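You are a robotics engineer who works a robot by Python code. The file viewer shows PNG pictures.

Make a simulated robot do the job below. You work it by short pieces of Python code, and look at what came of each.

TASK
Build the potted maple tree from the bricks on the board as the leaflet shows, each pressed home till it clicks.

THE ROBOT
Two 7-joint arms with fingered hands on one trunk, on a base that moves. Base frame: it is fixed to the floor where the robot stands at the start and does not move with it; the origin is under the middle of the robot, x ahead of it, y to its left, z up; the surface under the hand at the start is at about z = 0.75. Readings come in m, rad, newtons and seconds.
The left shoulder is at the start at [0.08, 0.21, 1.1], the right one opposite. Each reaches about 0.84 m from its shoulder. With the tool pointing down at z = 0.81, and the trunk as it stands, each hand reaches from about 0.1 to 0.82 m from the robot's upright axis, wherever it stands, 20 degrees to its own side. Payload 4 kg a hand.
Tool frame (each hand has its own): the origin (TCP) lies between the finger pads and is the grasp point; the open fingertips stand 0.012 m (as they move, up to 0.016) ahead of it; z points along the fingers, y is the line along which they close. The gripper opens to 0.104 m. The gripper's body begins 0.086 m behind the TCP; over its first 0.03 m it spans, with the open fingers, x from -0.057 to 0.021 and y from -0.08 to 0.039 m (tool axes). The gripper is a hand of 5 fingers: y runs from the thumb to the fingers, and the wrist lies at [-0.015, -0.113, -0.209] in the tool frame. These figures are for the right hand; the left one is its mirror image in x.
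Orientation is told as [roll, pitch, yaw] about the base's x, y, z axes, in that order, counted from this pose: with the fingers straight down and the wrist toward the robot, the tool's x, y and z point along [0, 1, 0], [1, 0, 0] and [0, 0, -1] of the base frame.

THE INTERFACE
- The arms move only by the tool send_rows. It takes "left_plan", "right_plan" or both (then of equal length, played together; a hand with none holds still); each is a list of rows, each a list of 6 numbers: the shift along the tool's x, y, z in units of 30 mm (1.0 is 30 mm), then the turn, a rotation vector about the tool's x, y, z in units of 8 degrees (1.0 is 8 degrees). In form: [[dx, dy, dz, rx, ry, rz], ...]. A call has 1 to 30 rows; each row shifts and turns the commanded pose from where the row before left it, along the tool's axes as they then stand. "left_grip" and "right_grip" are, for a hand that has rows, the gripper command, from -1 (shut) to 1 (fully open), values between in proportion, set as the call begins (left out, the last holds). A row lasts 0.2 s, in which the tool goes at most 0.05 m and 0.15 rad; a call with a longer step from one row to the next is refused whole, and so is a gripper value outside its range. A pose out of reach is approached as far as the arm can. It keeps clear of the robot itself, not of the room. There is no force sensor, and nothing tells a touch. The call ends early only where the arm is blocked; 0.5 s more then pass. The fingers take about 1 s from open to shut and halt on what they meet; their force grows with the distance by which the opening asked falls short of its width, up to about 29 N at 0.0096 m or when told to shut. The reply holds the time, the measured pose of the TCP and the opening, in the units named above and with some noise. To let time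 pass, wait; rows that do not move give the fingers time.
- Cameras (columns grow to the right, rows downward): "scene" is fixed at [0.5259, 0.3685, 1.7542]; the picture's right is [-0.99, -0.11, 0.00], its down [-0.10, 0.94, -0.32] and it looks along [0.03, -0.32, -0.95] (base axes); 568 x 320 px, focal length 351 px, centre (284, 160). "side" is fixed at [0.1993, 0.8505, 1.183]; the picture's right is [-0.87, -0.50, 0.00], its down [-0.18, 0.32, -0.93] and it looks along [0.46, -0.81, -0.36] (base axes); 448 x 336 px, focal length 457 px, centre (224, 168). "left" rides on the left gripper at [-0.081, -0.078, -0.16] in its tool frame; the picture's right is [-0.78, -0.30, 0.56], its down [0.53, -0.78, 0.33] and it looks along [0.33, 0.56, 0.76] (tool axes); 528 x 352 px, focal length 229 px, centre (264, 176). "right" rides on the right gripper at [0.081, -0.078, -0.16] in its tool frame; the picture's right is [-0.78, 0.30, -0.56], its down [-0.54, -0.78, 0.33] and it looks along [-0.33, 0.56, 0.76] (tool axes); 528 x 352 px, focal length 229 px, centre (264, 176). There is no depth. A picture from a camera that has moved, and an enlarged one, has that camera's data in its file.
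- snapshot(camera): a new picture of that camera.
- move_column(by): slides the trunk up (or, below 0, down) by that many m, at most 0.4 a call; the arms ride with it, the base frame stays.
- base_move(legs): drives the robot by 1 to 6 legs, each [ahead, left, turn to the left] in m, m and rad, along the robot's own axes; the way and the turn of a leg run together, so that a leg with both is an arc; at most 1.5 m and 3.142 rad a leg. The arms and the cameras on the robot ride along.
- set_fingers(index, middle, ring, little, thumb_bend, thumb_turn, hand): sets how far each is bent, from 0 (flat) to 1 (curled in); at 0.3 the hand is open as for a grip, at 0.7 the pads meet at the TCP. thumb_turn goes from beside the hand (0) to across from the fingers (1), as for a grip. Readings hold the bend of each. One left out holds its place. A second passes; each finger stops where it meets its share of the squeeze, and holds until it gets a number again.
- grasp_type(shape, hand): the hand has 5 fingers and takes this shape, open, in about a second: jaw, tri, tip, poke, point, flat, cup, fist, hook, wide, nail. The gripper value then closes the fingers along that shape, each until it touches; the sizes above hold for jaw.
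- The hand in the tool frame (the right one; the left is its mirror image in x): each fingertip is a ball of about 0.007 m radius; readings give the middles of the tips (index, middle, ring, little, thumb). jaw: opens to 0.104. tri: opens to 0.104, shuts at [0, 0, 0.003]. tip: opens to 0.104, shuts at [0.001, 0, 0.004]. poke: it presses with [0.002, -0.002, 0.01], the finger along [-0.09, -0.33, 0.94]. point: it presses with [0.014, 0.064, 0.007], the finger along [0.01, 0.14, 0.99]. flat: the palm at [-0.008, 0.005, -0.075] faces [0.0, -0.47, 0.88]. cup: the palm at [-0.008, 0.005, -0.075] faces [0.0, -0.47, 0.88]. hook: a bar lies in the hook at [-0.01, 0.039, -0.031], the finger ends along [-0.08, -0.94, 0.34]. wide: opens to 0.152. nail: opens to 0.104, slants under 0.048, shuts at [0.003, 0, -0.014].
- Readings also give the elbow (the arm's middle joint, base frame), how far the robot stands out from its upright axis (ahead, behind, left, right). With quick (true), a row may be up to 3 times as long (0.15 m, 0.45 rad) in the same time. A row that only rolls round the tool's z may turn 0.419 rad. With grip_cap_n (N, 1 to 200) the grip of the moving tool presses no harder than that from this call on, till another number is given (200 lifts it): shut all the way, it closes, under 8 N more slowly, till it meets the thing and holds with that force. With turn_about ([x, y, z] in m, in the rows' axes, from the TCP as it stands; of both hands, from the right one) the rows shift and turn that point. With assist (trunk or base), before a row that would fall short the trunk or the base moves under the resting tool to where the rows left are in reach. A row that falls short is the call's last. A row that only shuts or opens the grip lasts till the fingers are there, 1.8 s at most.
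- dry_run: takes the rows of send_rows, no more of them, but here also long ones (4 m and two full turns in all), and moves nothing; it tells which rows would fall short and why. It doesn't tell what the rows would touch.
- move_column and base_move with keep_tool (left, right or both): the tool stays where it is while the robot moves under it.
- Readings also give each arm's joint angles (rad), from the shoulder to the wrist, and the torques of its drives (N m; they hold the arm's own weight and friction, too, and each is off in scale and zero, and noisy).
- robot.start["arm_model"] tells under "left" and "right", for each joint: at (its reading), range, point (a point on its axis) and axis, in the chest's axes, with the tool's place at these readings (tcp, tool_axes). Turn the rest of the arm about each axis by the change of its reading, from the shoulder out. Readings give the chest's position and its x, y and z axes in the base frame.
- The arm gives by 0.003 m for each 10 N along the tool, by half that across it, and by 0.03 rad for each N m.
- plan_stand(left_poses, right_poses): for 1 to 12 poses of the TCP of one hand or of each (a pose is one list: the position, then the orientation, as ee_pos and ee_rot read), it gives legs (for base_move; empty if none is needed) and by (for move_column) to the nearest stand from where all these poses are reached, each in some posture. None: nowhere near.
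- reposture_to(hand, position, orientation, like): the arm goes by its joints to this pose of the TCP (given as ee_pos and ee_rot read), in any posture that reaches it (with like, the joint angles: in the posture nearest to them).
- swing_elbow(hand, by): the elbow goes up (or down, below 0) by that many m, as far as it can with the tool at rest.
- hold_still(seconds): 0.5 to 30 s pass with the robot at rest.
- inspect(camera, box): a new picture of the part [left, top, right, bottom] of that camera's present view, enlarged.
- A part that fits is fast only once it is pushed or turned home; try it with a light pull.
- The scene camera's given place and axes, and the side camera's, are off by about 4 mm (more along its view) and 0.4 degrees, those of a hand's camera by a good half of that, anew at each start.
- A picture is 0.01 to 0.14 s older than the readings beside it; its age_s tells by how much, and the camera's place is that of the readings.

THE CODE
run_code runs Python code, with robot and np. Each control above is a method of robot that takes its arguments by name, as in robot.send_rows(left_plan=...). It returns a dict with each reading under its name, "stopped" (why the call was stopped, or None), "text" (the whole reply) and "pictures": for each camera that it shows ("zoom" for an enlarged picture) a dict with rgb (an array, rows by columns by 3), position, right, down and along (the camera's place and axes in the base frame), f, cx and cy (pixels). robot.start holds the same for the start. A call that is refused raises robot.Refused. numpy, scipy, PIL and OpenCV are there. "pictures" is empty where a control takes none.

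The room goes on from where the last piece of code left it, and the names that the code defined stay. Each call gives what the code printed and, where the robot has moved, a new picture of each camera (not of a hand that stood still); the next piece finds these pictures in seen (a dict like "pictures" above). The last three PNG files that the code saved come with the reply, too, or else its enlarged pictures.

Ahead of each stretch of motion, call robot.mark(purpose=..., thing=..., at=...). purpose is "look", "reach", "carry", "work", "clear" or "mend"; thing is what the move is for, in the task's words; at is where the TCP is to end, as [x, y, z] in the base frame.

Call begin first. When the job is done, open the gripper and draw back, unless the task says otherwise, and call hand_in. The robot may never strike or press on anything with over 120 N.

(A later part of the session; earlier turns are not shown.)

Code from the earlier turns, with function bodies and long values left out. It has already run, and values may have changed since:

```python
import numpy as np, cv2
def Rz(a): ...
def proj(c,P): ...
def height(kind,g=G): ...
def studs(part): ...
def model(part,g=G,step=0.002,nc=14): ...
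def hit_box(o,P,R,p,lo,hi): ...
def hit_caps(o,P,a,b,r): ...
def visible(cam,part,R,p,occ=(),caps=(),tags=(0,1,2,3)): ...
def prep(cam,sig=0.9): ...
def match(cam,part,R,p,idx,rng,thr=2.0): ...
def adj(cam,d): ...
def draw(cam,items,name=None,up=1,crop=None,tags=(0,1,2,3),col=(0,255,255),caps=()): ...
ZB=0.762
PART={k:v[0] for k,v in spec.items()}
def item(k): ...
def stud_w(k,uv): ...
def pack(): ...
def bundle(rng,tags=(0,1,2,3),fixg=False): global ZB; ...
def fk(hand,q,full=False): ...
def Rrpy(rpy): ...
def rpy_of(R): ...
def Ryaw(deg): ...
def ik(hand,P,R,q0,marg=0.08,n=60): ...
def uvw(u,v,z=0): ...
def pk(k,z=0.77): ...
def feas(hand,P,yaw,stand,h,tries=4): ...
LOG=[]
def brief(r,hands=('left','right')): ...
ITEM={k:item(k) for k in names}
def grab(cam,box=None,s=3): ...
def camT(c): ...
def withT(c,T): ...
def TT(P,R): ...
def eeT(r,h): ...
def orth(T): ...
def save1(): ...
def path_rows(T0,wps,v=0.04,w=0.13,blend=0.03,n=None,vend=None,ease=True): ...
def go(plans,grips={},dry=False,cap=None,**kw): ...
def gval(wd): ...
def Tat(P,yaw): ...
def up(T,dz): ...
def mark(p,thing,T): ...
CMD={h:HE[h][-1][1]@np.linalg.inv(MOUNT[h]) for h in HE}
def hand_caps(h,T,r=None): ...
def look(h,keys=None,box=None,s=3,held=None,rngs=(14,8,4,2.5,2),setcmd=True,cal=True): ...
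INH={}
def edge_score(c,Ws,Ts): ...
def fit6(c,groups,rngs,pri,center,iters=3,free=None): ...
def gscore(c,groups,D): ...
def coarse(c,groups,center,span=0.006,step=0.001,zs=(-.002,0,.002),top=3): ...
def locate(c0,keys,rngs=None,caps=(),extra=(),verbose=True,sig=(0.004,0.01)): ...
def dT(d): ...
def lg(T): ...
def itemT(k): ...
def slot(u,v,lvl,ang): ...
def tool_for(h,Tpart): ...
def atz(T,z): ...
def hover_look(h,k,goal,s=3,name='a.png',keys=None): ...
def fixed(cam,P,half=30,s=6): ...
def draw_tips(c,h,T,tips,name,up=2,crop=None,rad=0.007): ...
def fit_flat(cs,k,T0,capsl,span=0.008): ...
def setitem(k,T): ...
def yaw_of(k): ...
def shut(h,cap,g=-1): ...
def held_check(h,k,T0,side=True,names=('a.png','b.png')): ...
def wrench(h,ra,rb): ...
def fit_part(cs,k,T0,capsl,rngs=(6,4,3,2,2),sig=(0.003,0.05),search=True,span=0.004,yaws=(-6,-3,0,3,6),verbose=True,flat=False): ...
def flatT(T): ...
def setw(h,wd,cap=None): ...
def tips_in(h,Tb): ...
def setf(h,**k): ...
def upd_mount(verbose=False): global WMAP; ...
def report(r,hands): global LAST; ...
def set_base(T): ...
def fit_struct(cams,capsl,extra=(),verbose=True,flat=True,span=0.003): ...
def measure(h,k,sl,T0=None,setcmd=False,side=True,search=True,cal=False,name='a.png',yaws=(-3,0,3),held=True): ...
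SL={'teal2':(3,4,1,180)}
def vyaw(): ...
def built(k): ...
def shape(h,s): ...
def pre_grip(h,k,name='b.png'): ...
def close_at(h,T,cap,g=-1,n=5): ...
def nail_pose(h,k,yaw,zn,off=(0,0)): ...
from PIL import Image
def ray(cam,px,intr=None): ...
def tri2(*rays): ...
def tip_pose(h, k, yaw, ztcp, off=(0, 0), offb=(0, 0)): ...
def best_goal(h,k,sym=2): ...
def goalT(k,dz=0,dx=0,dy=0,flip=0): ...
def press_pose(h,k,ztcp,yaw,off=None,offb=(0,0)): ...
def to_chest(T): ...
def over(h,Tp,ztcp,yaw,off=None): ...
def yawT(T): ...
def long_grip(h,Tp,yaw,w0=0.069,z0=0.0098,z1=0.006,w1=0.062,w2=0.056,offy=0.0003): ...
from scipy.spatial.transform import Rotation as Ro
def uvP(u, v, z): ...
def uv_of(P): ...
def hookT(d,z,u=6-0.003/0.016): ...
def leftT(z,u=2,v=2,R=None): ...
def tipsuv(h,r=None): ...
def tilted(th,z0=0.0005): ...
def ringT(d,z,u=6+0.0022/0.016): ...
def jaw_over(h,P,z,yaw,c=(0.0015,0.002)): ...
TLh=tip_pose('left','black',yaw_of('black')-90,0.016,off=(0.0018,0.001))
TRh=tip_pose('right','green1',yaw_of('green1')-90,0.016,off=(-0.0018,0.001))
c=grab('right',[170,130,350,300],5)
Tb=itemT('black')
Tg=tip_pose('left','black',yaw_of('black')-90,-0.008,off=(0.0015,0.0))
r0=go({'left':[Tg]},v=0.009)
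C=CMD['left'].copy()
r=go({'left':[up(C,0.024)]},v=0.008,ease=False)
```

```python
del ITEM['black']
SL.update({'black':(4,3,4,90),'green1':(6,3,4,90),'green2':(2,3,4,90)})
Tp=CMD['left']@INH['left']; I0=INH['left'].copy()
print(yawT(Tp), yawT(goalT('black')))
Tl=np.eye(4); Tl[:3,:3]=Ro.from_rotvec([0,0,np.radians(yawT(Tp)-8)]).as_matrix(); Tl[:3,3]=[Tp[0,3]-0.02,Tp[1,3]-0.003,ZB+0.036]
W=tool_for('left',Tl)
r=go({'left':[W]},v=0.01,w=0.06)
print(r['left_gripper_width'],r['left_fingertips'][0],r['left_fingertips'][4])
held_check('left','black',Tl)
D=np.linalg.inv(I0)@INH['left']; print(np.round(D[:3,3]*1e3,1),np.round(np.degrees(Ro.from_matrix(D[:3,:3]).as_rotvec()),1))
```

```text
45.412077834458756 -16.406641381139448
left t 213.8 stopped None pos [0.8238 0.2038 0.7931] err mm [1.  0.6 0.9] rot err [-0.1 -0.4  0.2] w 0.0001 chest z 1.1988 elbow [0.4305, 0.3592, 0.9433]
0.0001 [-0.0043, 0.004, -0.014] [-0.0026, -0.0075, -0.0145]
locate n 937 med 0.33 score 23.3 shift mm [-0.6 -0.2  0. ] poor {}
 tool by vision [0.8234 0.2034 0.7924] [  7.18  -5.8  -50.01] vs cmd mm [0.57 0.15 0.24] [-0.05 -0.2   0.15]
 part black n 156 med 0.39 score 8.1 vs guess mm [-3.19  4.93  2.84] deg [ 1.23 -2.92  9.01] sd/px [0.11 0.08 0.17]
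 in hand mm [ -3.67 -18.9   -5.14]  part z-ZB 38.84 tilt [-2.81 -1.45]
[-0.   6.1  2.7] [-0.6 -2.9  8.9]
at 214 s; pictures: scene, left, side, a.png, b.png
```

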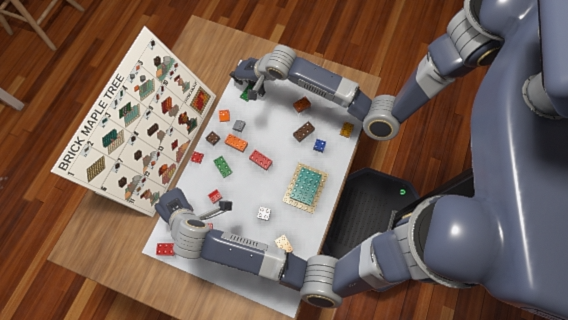

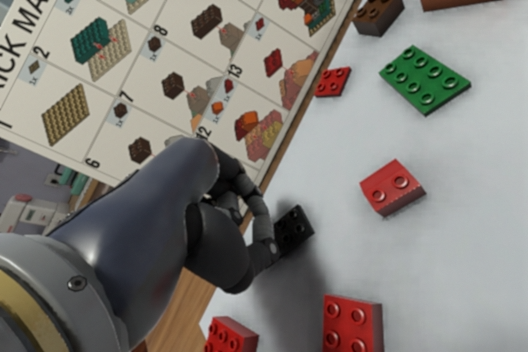

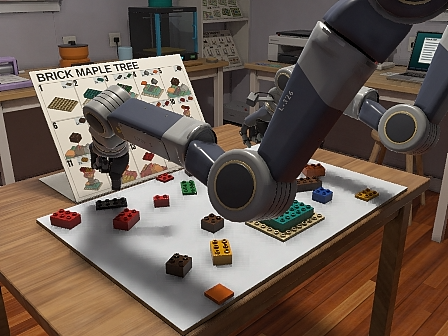

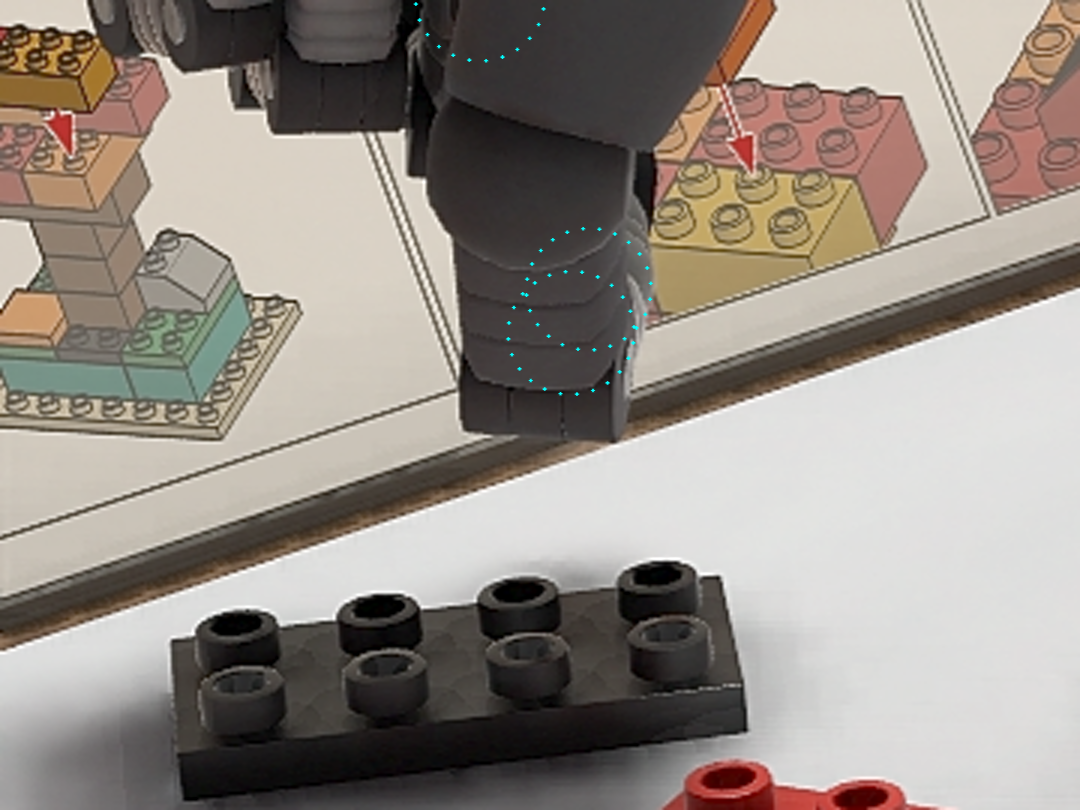

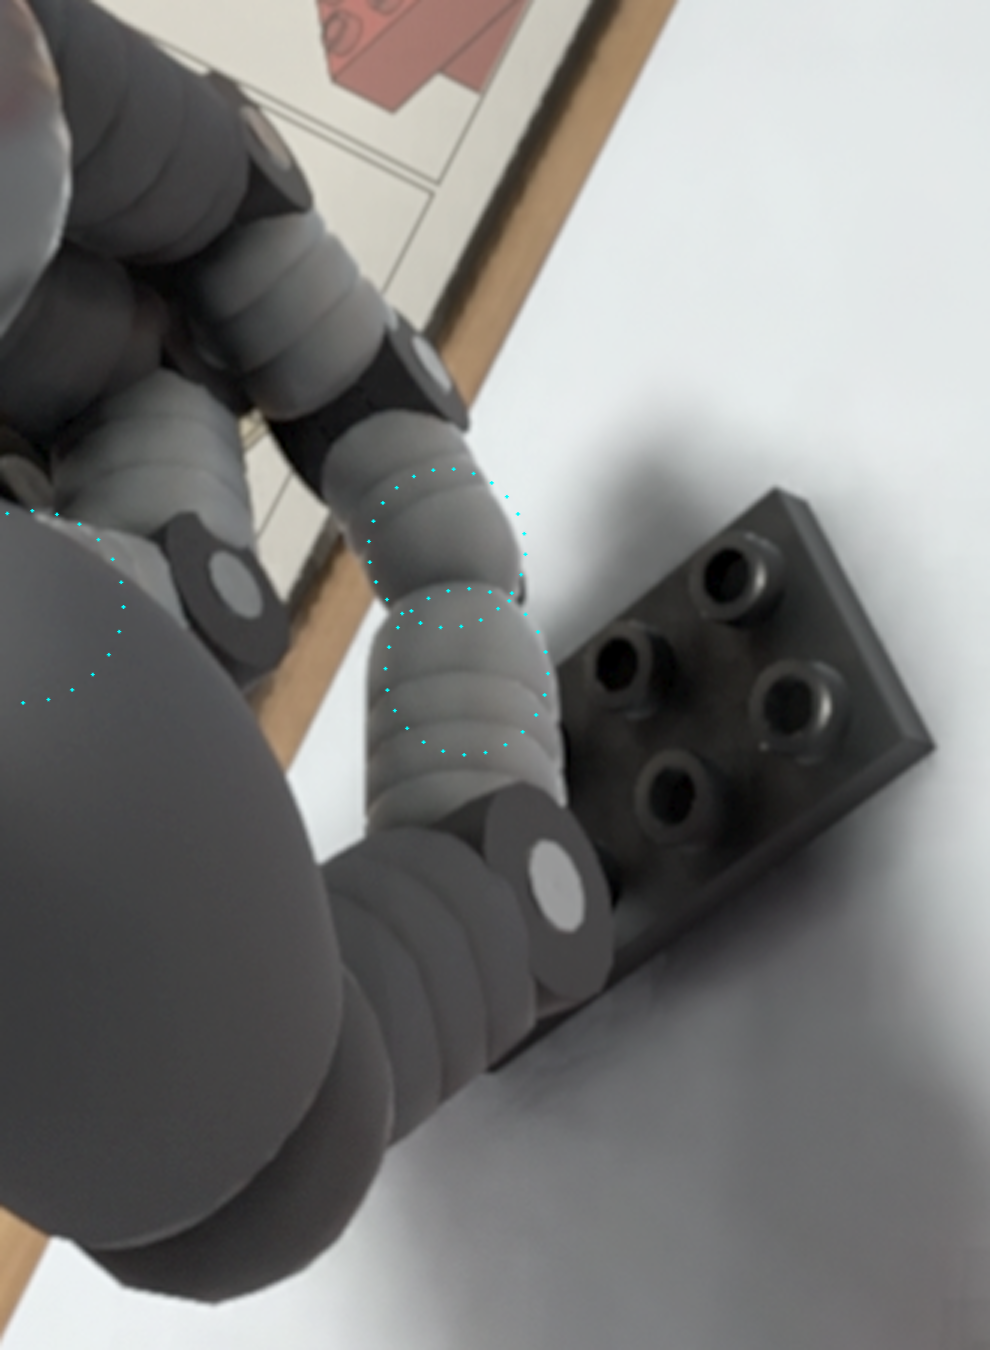

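```python
T0=np.eye(4); T0[:3,:3]=Ro.from_rotvec([0,0,np.radians(45)]).as_matrix(); T0[:3,3]=[0.830,0.217,ZB]
cl=look('left')
cs=fixed('side',T0[:3,3],half=40,s=6); cc=fixed('scene',T0[:3,3],half=30,s=6)
Tb=fit_part([cl,cs],'black',T0,[[],[]],flat=True,span=0.01,yaws=(-12,-8,-4,0,4,8,12))
Tb=fit_part([cl,cs],'black',Tb,[[],[]],flat=True)
print(np.round(Tb[:3,3],4),yawT(Tb))
ITEM['black']=(PART['black'] if isinstance(PART['black'],tuple) and len(PART['black'])==3 and isinstance(PART['black'][2],str) else (4,2,'plate'),Tb[:3,:3].copy(),Tb[:3,3].copy())
draw(cs,[ITEM['black']],name='a.png',up=2)
```

```text
locate n 937 med 0.34 score 23.3 shift mm [-0.6 -0.2  0. ] poor {}
 tool by vision [0.8234 0.2034 0.7924] [  7.18  -5.8  -50.01] vs cmd mm [0.57 0.15 0.24] [-0.05 -0.2   0.15]
 part black n 403 med 0.43 score 18.3 vs guess mm [ 1.8  -3.81  0.  ] deg [-0.    0.    0.87] sd/px [0.04 0.04 0.  ]
 part black n 403 med 0.43 score 18.4 vs guess mm [0. 0. 0.] deg [-0.  0.  0.] sd/px [0.04 0.04 0.  ]
[0.8318 0.2132 0.7563] 45.867611202423205
at 214 s; pictures: a.png
```

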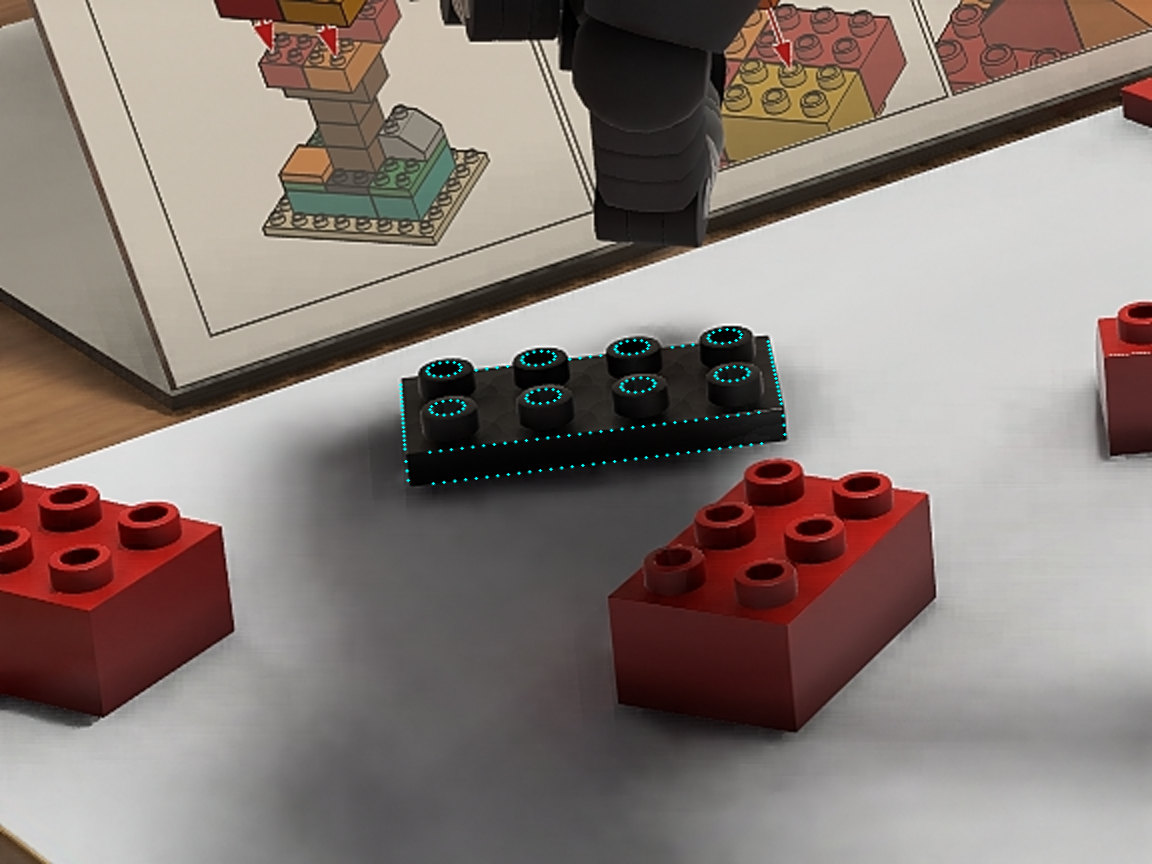

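```python
Tg=tip_pose('left','black',yaw_of('black')-90,-0.0125,off=(0.002,0.0))
mark('mend','black plate',Tg)
r=go({'left':[up(Tg,0.03),up(Tg,0.017)]},grips={'left':gval(0.040)},cap=5,v=0.009,w=0.05)
cl=look('left'); ra=r
r0=go({'left':[Tg]},v=0.006)
print(r0['left_gripper_width'],r0['left_fingertips'][0],r0['left_fingertips'][4],wrench('left',ra,r0))
cl=look('left',setcmd=False,cal=False)
r1=shut('left',5)
print(wrench('left',ra,r1))
held_check('left','black',Tb)
print('tips in part',[np.round((np.linalg.inv(INH['left'])@np.r_[r1['left_fingertips'][i],1])[:3]*1e3,1) for i in (0,4)])
```

```text
left t 215.7 stopped None pos [0.8334 0.2156 0.7609] err mm [0.2 1.  0.1] rot err [-0.1 -0.1 -0.2] w 0.0408 chest z 1.1988 elbow [0.4612, 0.3552, 0.9622]
locate n 888 med 0.33 score 22.9 shift mm [ 0.6 -0.5  0. ] poor {}
 tool by vision [0.8339 0.2142 0.7607] [ -0.1   -0.04 -44.34] vs cmd mm [ 0.66 -0.38 -0.02] [-0.1   0.04 -0.21]
left t 216.9 stopped None pos [0.831  0.2157 0.748 ] err mm [-2.2  1.1  4.2] rot err [-0.2 -0.2  0.6] w 0.0417 chest z 1.2 elbow [0.4597, 0.3528, 0.9624]
0.0417 [-0.0012, 0.0283, -0.0144] [-0.002, -0.0279, -0.0147] (array([ 0.6655,  0.4757, -6.7356]), array([-0.3 ,  0.86, -0.13, -0.67,  0.04, -0.03,  0.  ]))
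locate n 839 med 0.34 score 22.4 shift mm [ 0.5  0.4 -0.3] poor {}
 tool by vision [0.8337 0.2151 0.7473] [ -0.11  -0.27 -43.71] vs cmd mm [0.54 0.47 3.57] [-0.27 -0.12  0.42]
left t 217.6 stopped None pos [0.8352 0.2166 0.7476] err mm [2.  2.  3.8] rot err [-0.2 -0.2  0.6] w 0.0332 chest z 1.1999 elbow [0.4597, 0.3528, 0.9624]
[[-0.0019, 0.0223, -0.015], [0.0091, -0.004, -0.0468], [-0.0016, -0.0239, -0.0141]] [0.71, 0.93, 0.95, 0.96, 0.47, 1.0]
(array([ 1.5839,  1.6722, -6.057 ]), array([-0.04,  0.59, -0.11, -0.54,  0.03, -0.01,  0.03]))
locate n 686 med 0.31 score 22.5 shift mm [ 1.7 -0.4 -0.3] poor {}
 tool by vision [0.8347 0.215  0.7471] [ -0.12  -0.27 -43.68] vs cmd mm [1.53 0.35 3.3 ] [-0.28 -0.11  0.46]
 part black n 254 med 0.4 score 21.4 vs guess mm [-0.87  0.87  0.27] deg [-0.5  -0.6   0.41] sd/px [0.07 0.06 0.08]
 in hand mm [-3.3  -2.07 -9.47]  part z-ZB 0.27 tilt [-0.6  0.5]
tips in part [array([  1.4, -24.4,   5.3]), array([ 1.7, 21.8,  4.8])]
at 218 s; pictures: scene, left, side, a.png, b.png
```

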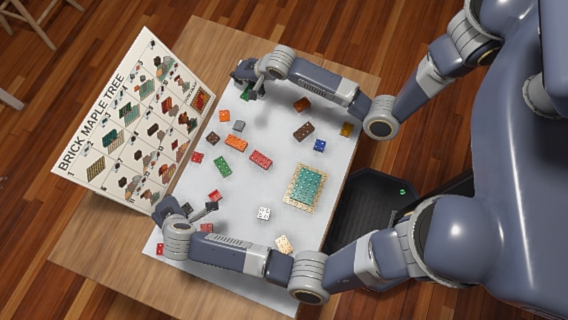

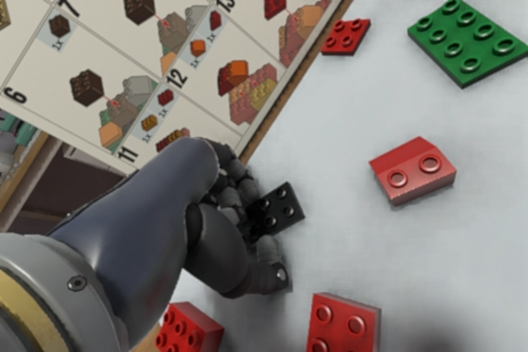

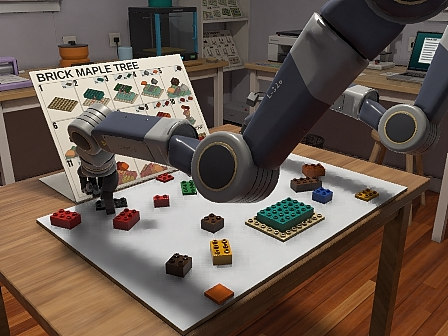

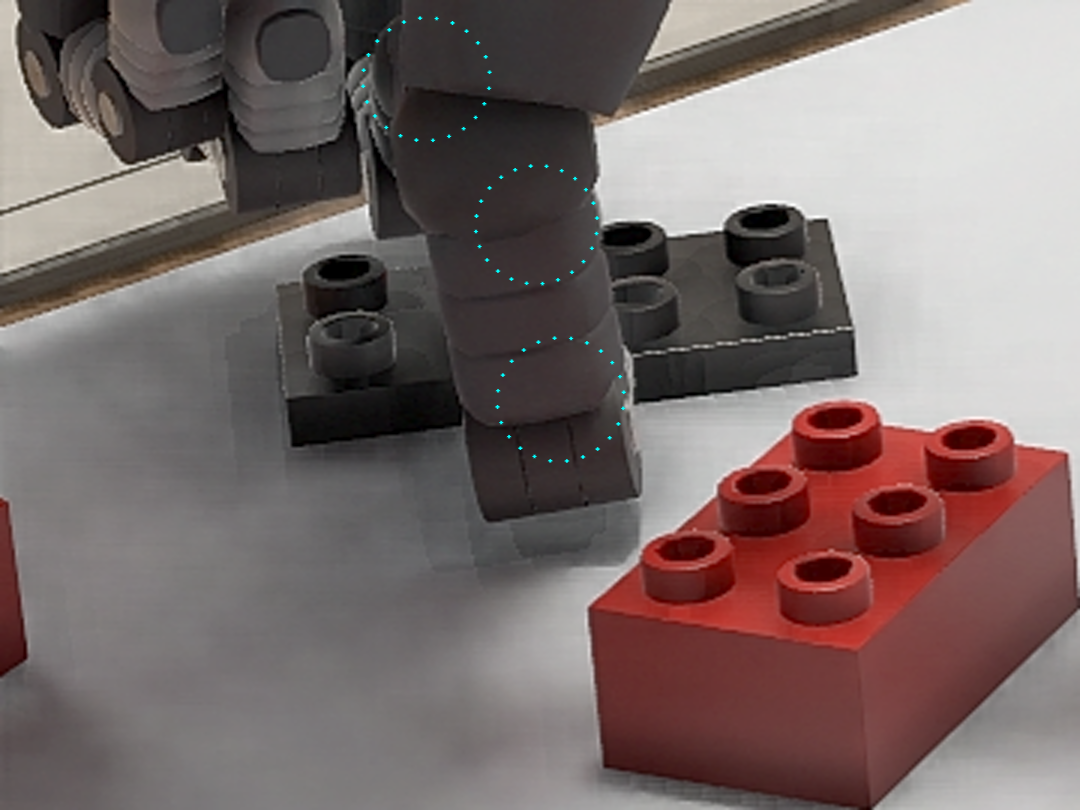

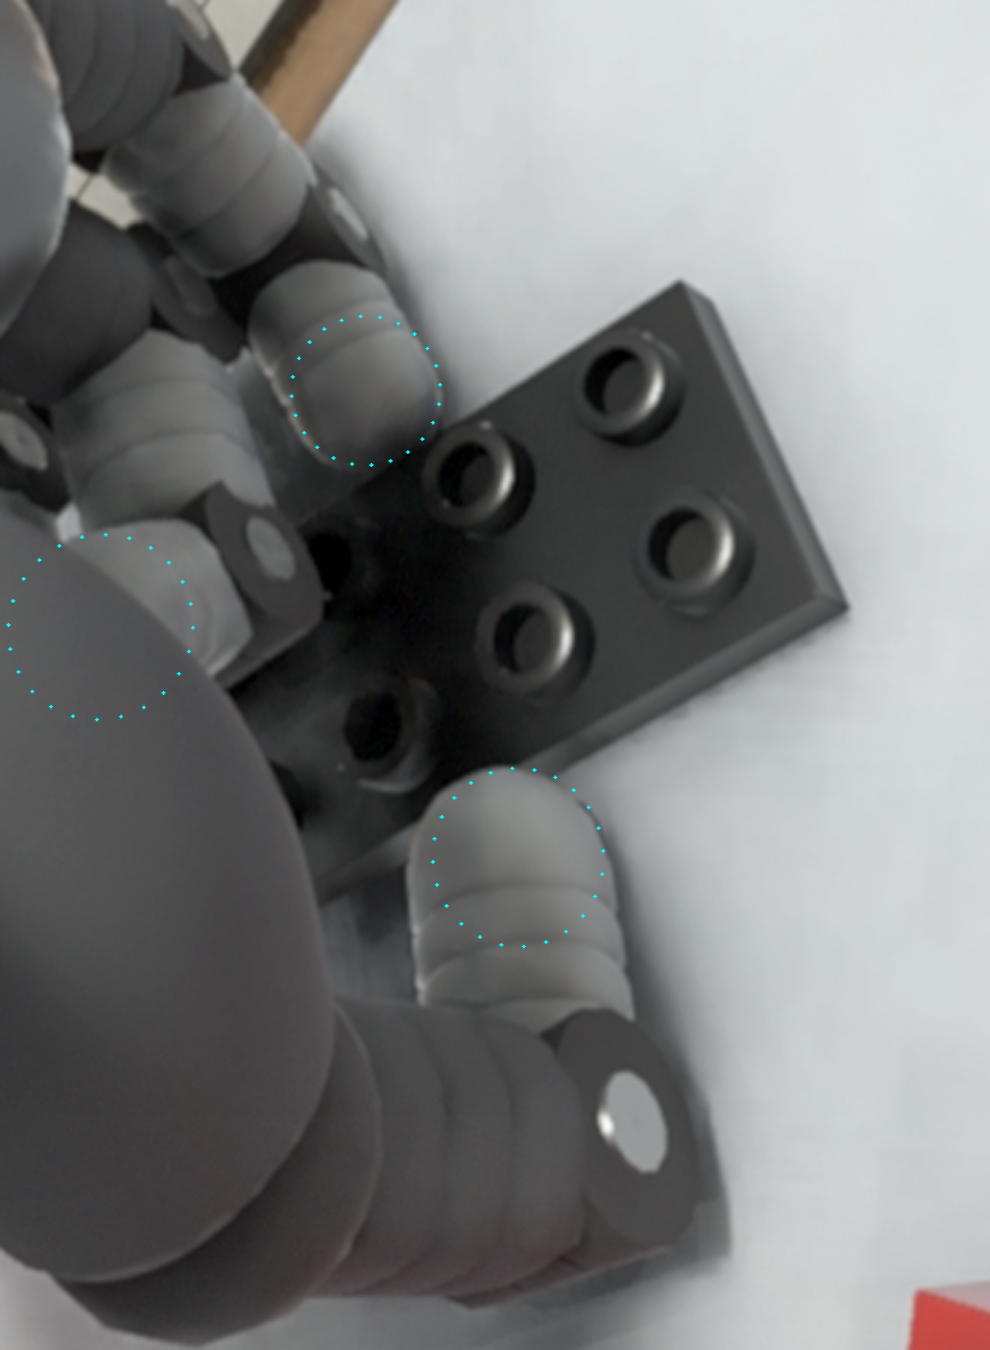

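```python
r2=setw('left',0.021,12)
print(wrench('left',ra,r2))
held_check('left','black',Tb)
def tipsP(h,r=None):
    r=r or LOG[-1]
    print('tips in part',[np.round((np.linalg.inv(INH[h])@np.r_[r[h+'_fingertips'][i],1])[:3]*1e3,1).tolist() for i in (0,4)],'w',r[h+'_gripper_width'])
tipsP('left',r2)
```

```text
left t 218.3 stopped None pos [0.8348 0.2167 0.7473] err mm [1.6 2.1 3.5] rot err [-0.2 -0.3  0.5] w 0.0252 chest z 1.1999 elbow [0.4597, 0.3528, 0.9624]
[[-0.003, 0.0184, -0.0145], [0.009, -0.0029, -0.049], [-0.0018, -0.021, -0.0161]] [0.72, 0.93, 0.95, 0.96, 0.5, 1.0] [0.02, 9.35, -0.56, 5.49, 0.16, -0.08, 0.02]
(array([ 1.2274,  1.0045, -6.1904]), array([ 0.  ,  0.65, -0.23, -0.55,  0.06, -0.01,  0.01]))
locate n 689 med 0.31 score 22.5 shift mm [ 1.7 -0.3 -0.2] poor {}
 tool by vision [0.8343 0.215  0.7469] [ -0.13  -0.19 -43.71] vs cmd mm [1.11 0.34 3.14] [-0.23 -0.05  0.42]
 part black n 214 med 0.44 score 16.8 vs guess mm [-1.6   1.81  2.44] deg [-3.56 -3.51 -2.45] sd/px [0.08 0.09 0.12]
 in hand mm [ -2.84  -2.96 -11.8 ]  part z-ZB 2.44 tilt [-3.42  3.63]
tips in part [[0.9, -21.5, 0.9], [0.1, 17.7, 5.8]] w 0.0252
at 218 s; pictures: scene, left, side, a.png, b.png
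```

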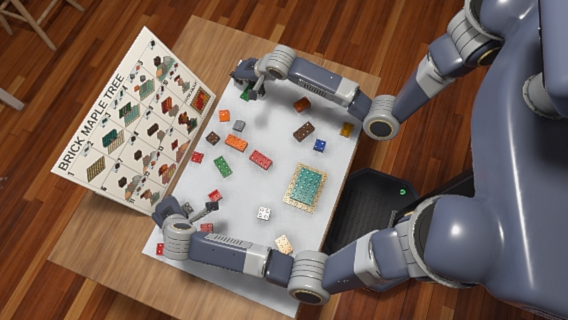

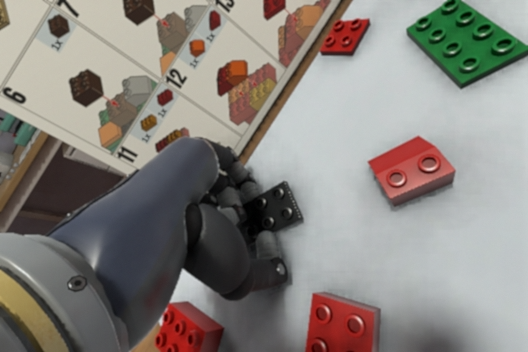

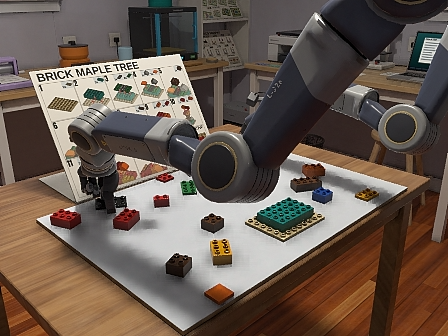

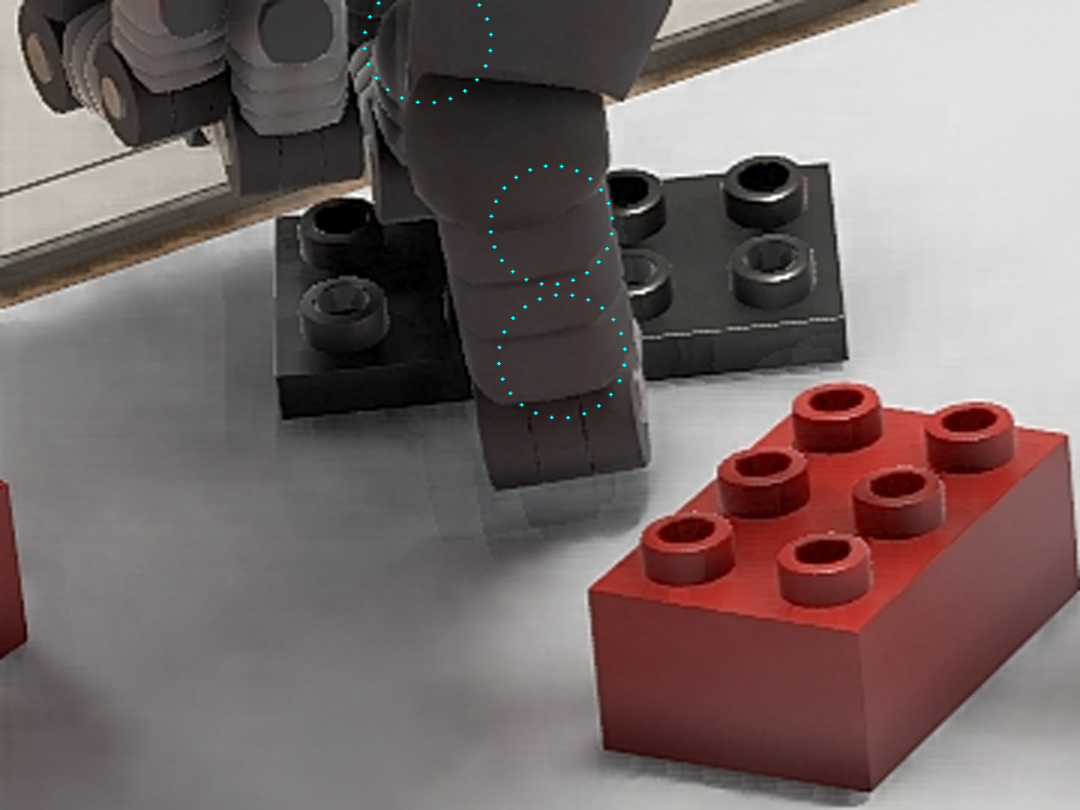

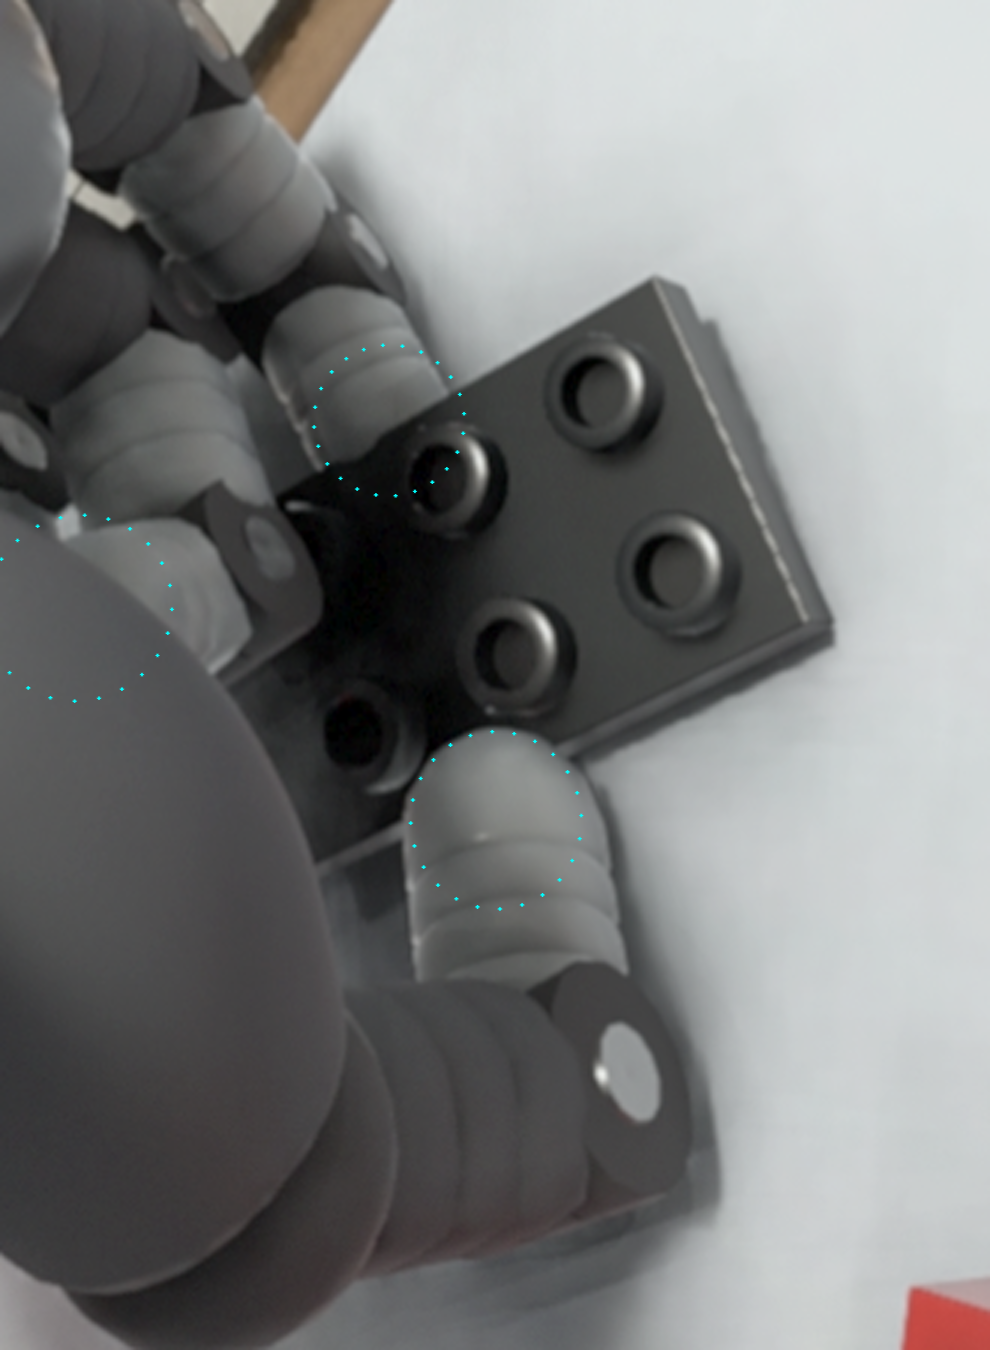

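```python
C=CMD['left'].copy(); I0=INH['left'].copy()
mark('carry','black plate',up(C,0.03))
r=go({'left':[up(C,0.016)]},v=0.005)
held_check('left','black',CMD['left']@INH['left'])
tipsP('left',r)
D=np.linalg.inv(I0)@INH['left']; print(np.round(D[:3,3]*1e3,1),np.round(np.degrees(Ro.from_matrix(D[:3,:3]).as_rotvec()),1))
```

```text
left t 219.8 stopped None pos [0.8326 0.2158 0.7603] err mm [-0.6  1.2  0.5] rot err [-0.1  0.1  0.3] w 0.0205 chest z 1.1974 elbow [0.4566, 0.3528, 0.9606]
locate n 735 med 0.29 score 22.8 shift mm [ 1.1 -0.4 -0.8] poor {}
 tool by vision [0.8327 0.215  0.759 ] [ -0.23   0.04 -43.84] vs cmd mm [-0.47  0.4  -0.79] [-0.14  0.19  0.29]
 part black n 141 med 0.69 score 9.7 vs guess mm [-1.29  4.44 -3.12] deg [2.61 0.01 6.39] sd/px [0.13 0.12 0.14]
 in hand mm [-0.52 -6.37 -9.46]  part z-ZB 12.18 tilt [-3.56  0.44]
tips in part [[-3.4, -24.0, 3.6], [-1.5, 11.5, 6.6]] w 0.0205
[ 2.1  3.7 -2. ] [ 1.9 -2.5  5.9]
at 222 s; pictures: scene, left, side, a.png, b.png
```

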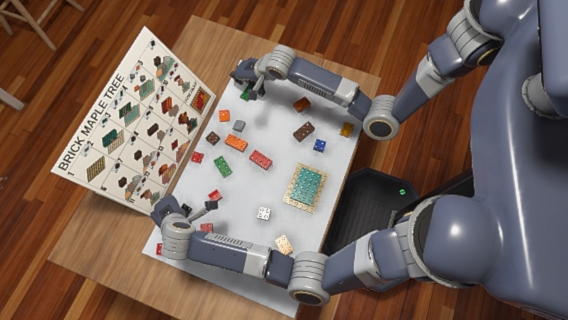

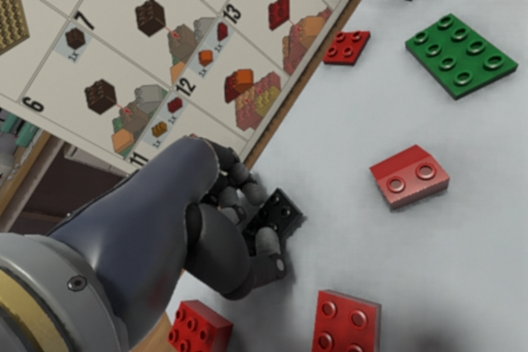

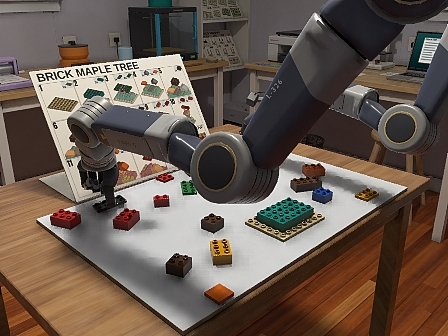

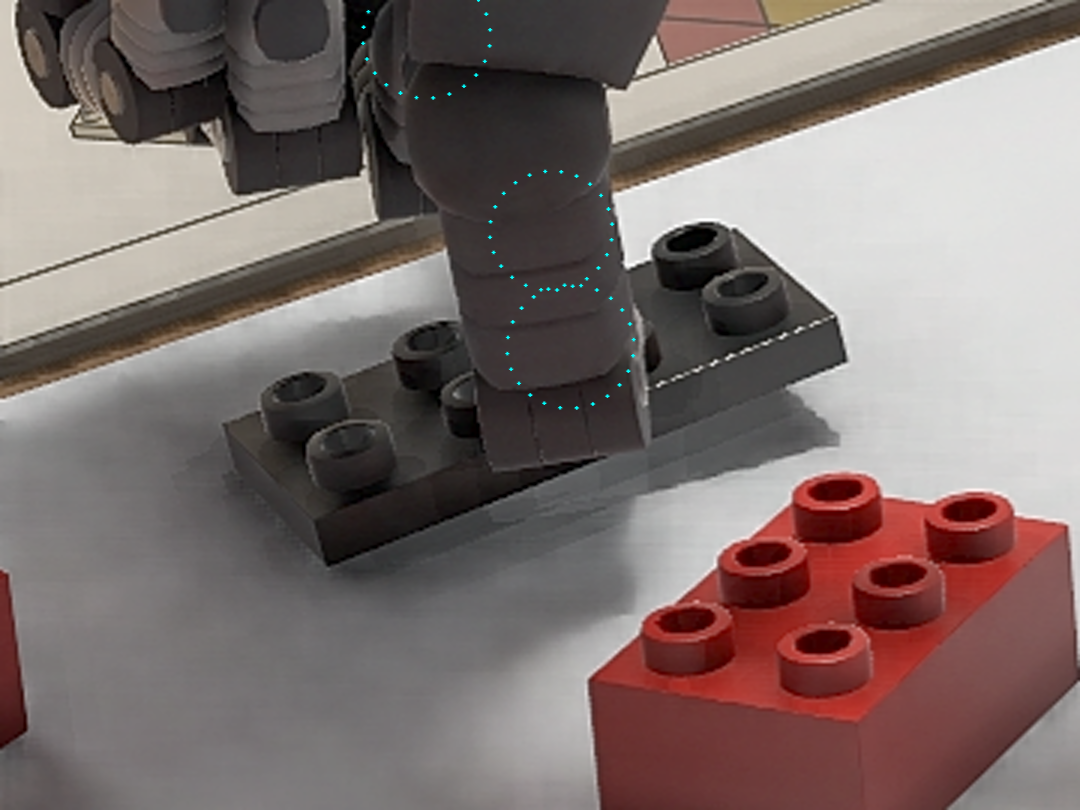

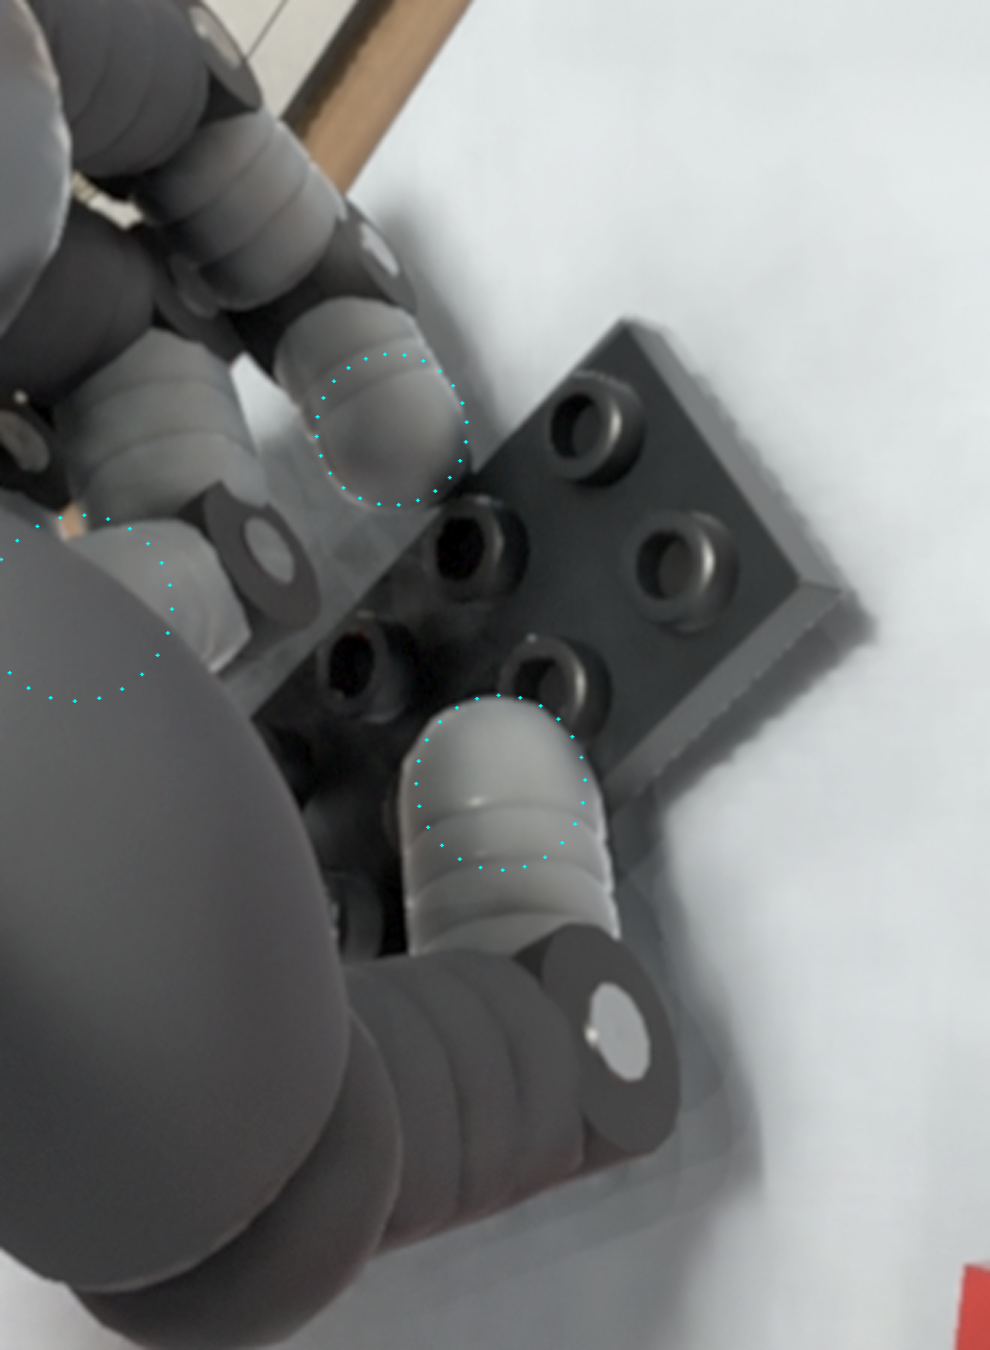

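```python
C=CMD['left'].copy()
mark('mend','black plate',up(C,-0.006))
r=go({'left':[up(C,-0.006)]},v=0.004)
r=go({'left':[up(C,-0.005),up(C,0.002)]},grips={'left':gval(0.041)},cap=5,n=3)
cl=look('left')
cs=fixed('side',Tb[:3,3],half=40,s=6)
Tb=fit_part([cl,cs],'black',Tb,[[],[]],flat=True,span=0.01,yaws=(-8,-4,0,4,8,12,16,20))
Tb=fit_part([cl,cs],'black',Tb,[[],[]],flat=True)
print(np.round(Tb[:3,3],4),yawT(Tb)); setitem('black',Tb)
draw(cs,[ITEM['black']],name='a.png',up=2)
# board outline from the scene picture
c=fixed('scene',np.array([0.62,0.08,ZB]),half=170,s=2)
print(c['rgb'].shape); Image.fromarray(c['rgb']).resize((c['rgb'].shape[1]*2,c['rgb'].shape[0]*2),Image.LANCZOS).save('b.png')
```

```text
left t 223.1 stopped None pos [0.8327 0.2158 0.7554] err mm [-0.5  1.2  1.6] rot err [-0.   0.   0.3] w 0.0206 chest z 1.1975 elbow [0.4604, 0.3515, 0.9595]
left t 224.2 stopped None pos [0.8335 0.2155 0.7632] err mm [0.3 0.9 1.4] rot err [-0.1  0.   0.3] w 0.0404 chest z 1.1974 elbow [0.4588, 0.3535, 0.9649]
locate n 783 med 0.29 score 19.7 shift mm [ 1.   0.4 -0.1] poor {'black': 1.53}
 tool by vision [0.8333 0.2151 0.762 ] [ -0.19   0.01 -43.81] vs cmd mm [0.14 0.5  0.25] [-0.13  0.14  0.32]
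 part black n 398 med 0.35 score 17.2 vs guess mm [-4.14  9.47  0.  ] deg [ 0.   -0.   16.56] sd/px [0.03 0.04 0.  ]
 part black n 398 med 0.35 score 17.0 vs guess mm [-0.  0.  0.] deg [-0. -0. -0.] sd/px [0.03 0.03 0.  ]
[0.8277 0.2227 0.7563] 62.42742503338022
(594, 816, 3)
at 224 s; pictures: scene, left, side, a.png, b.png
```

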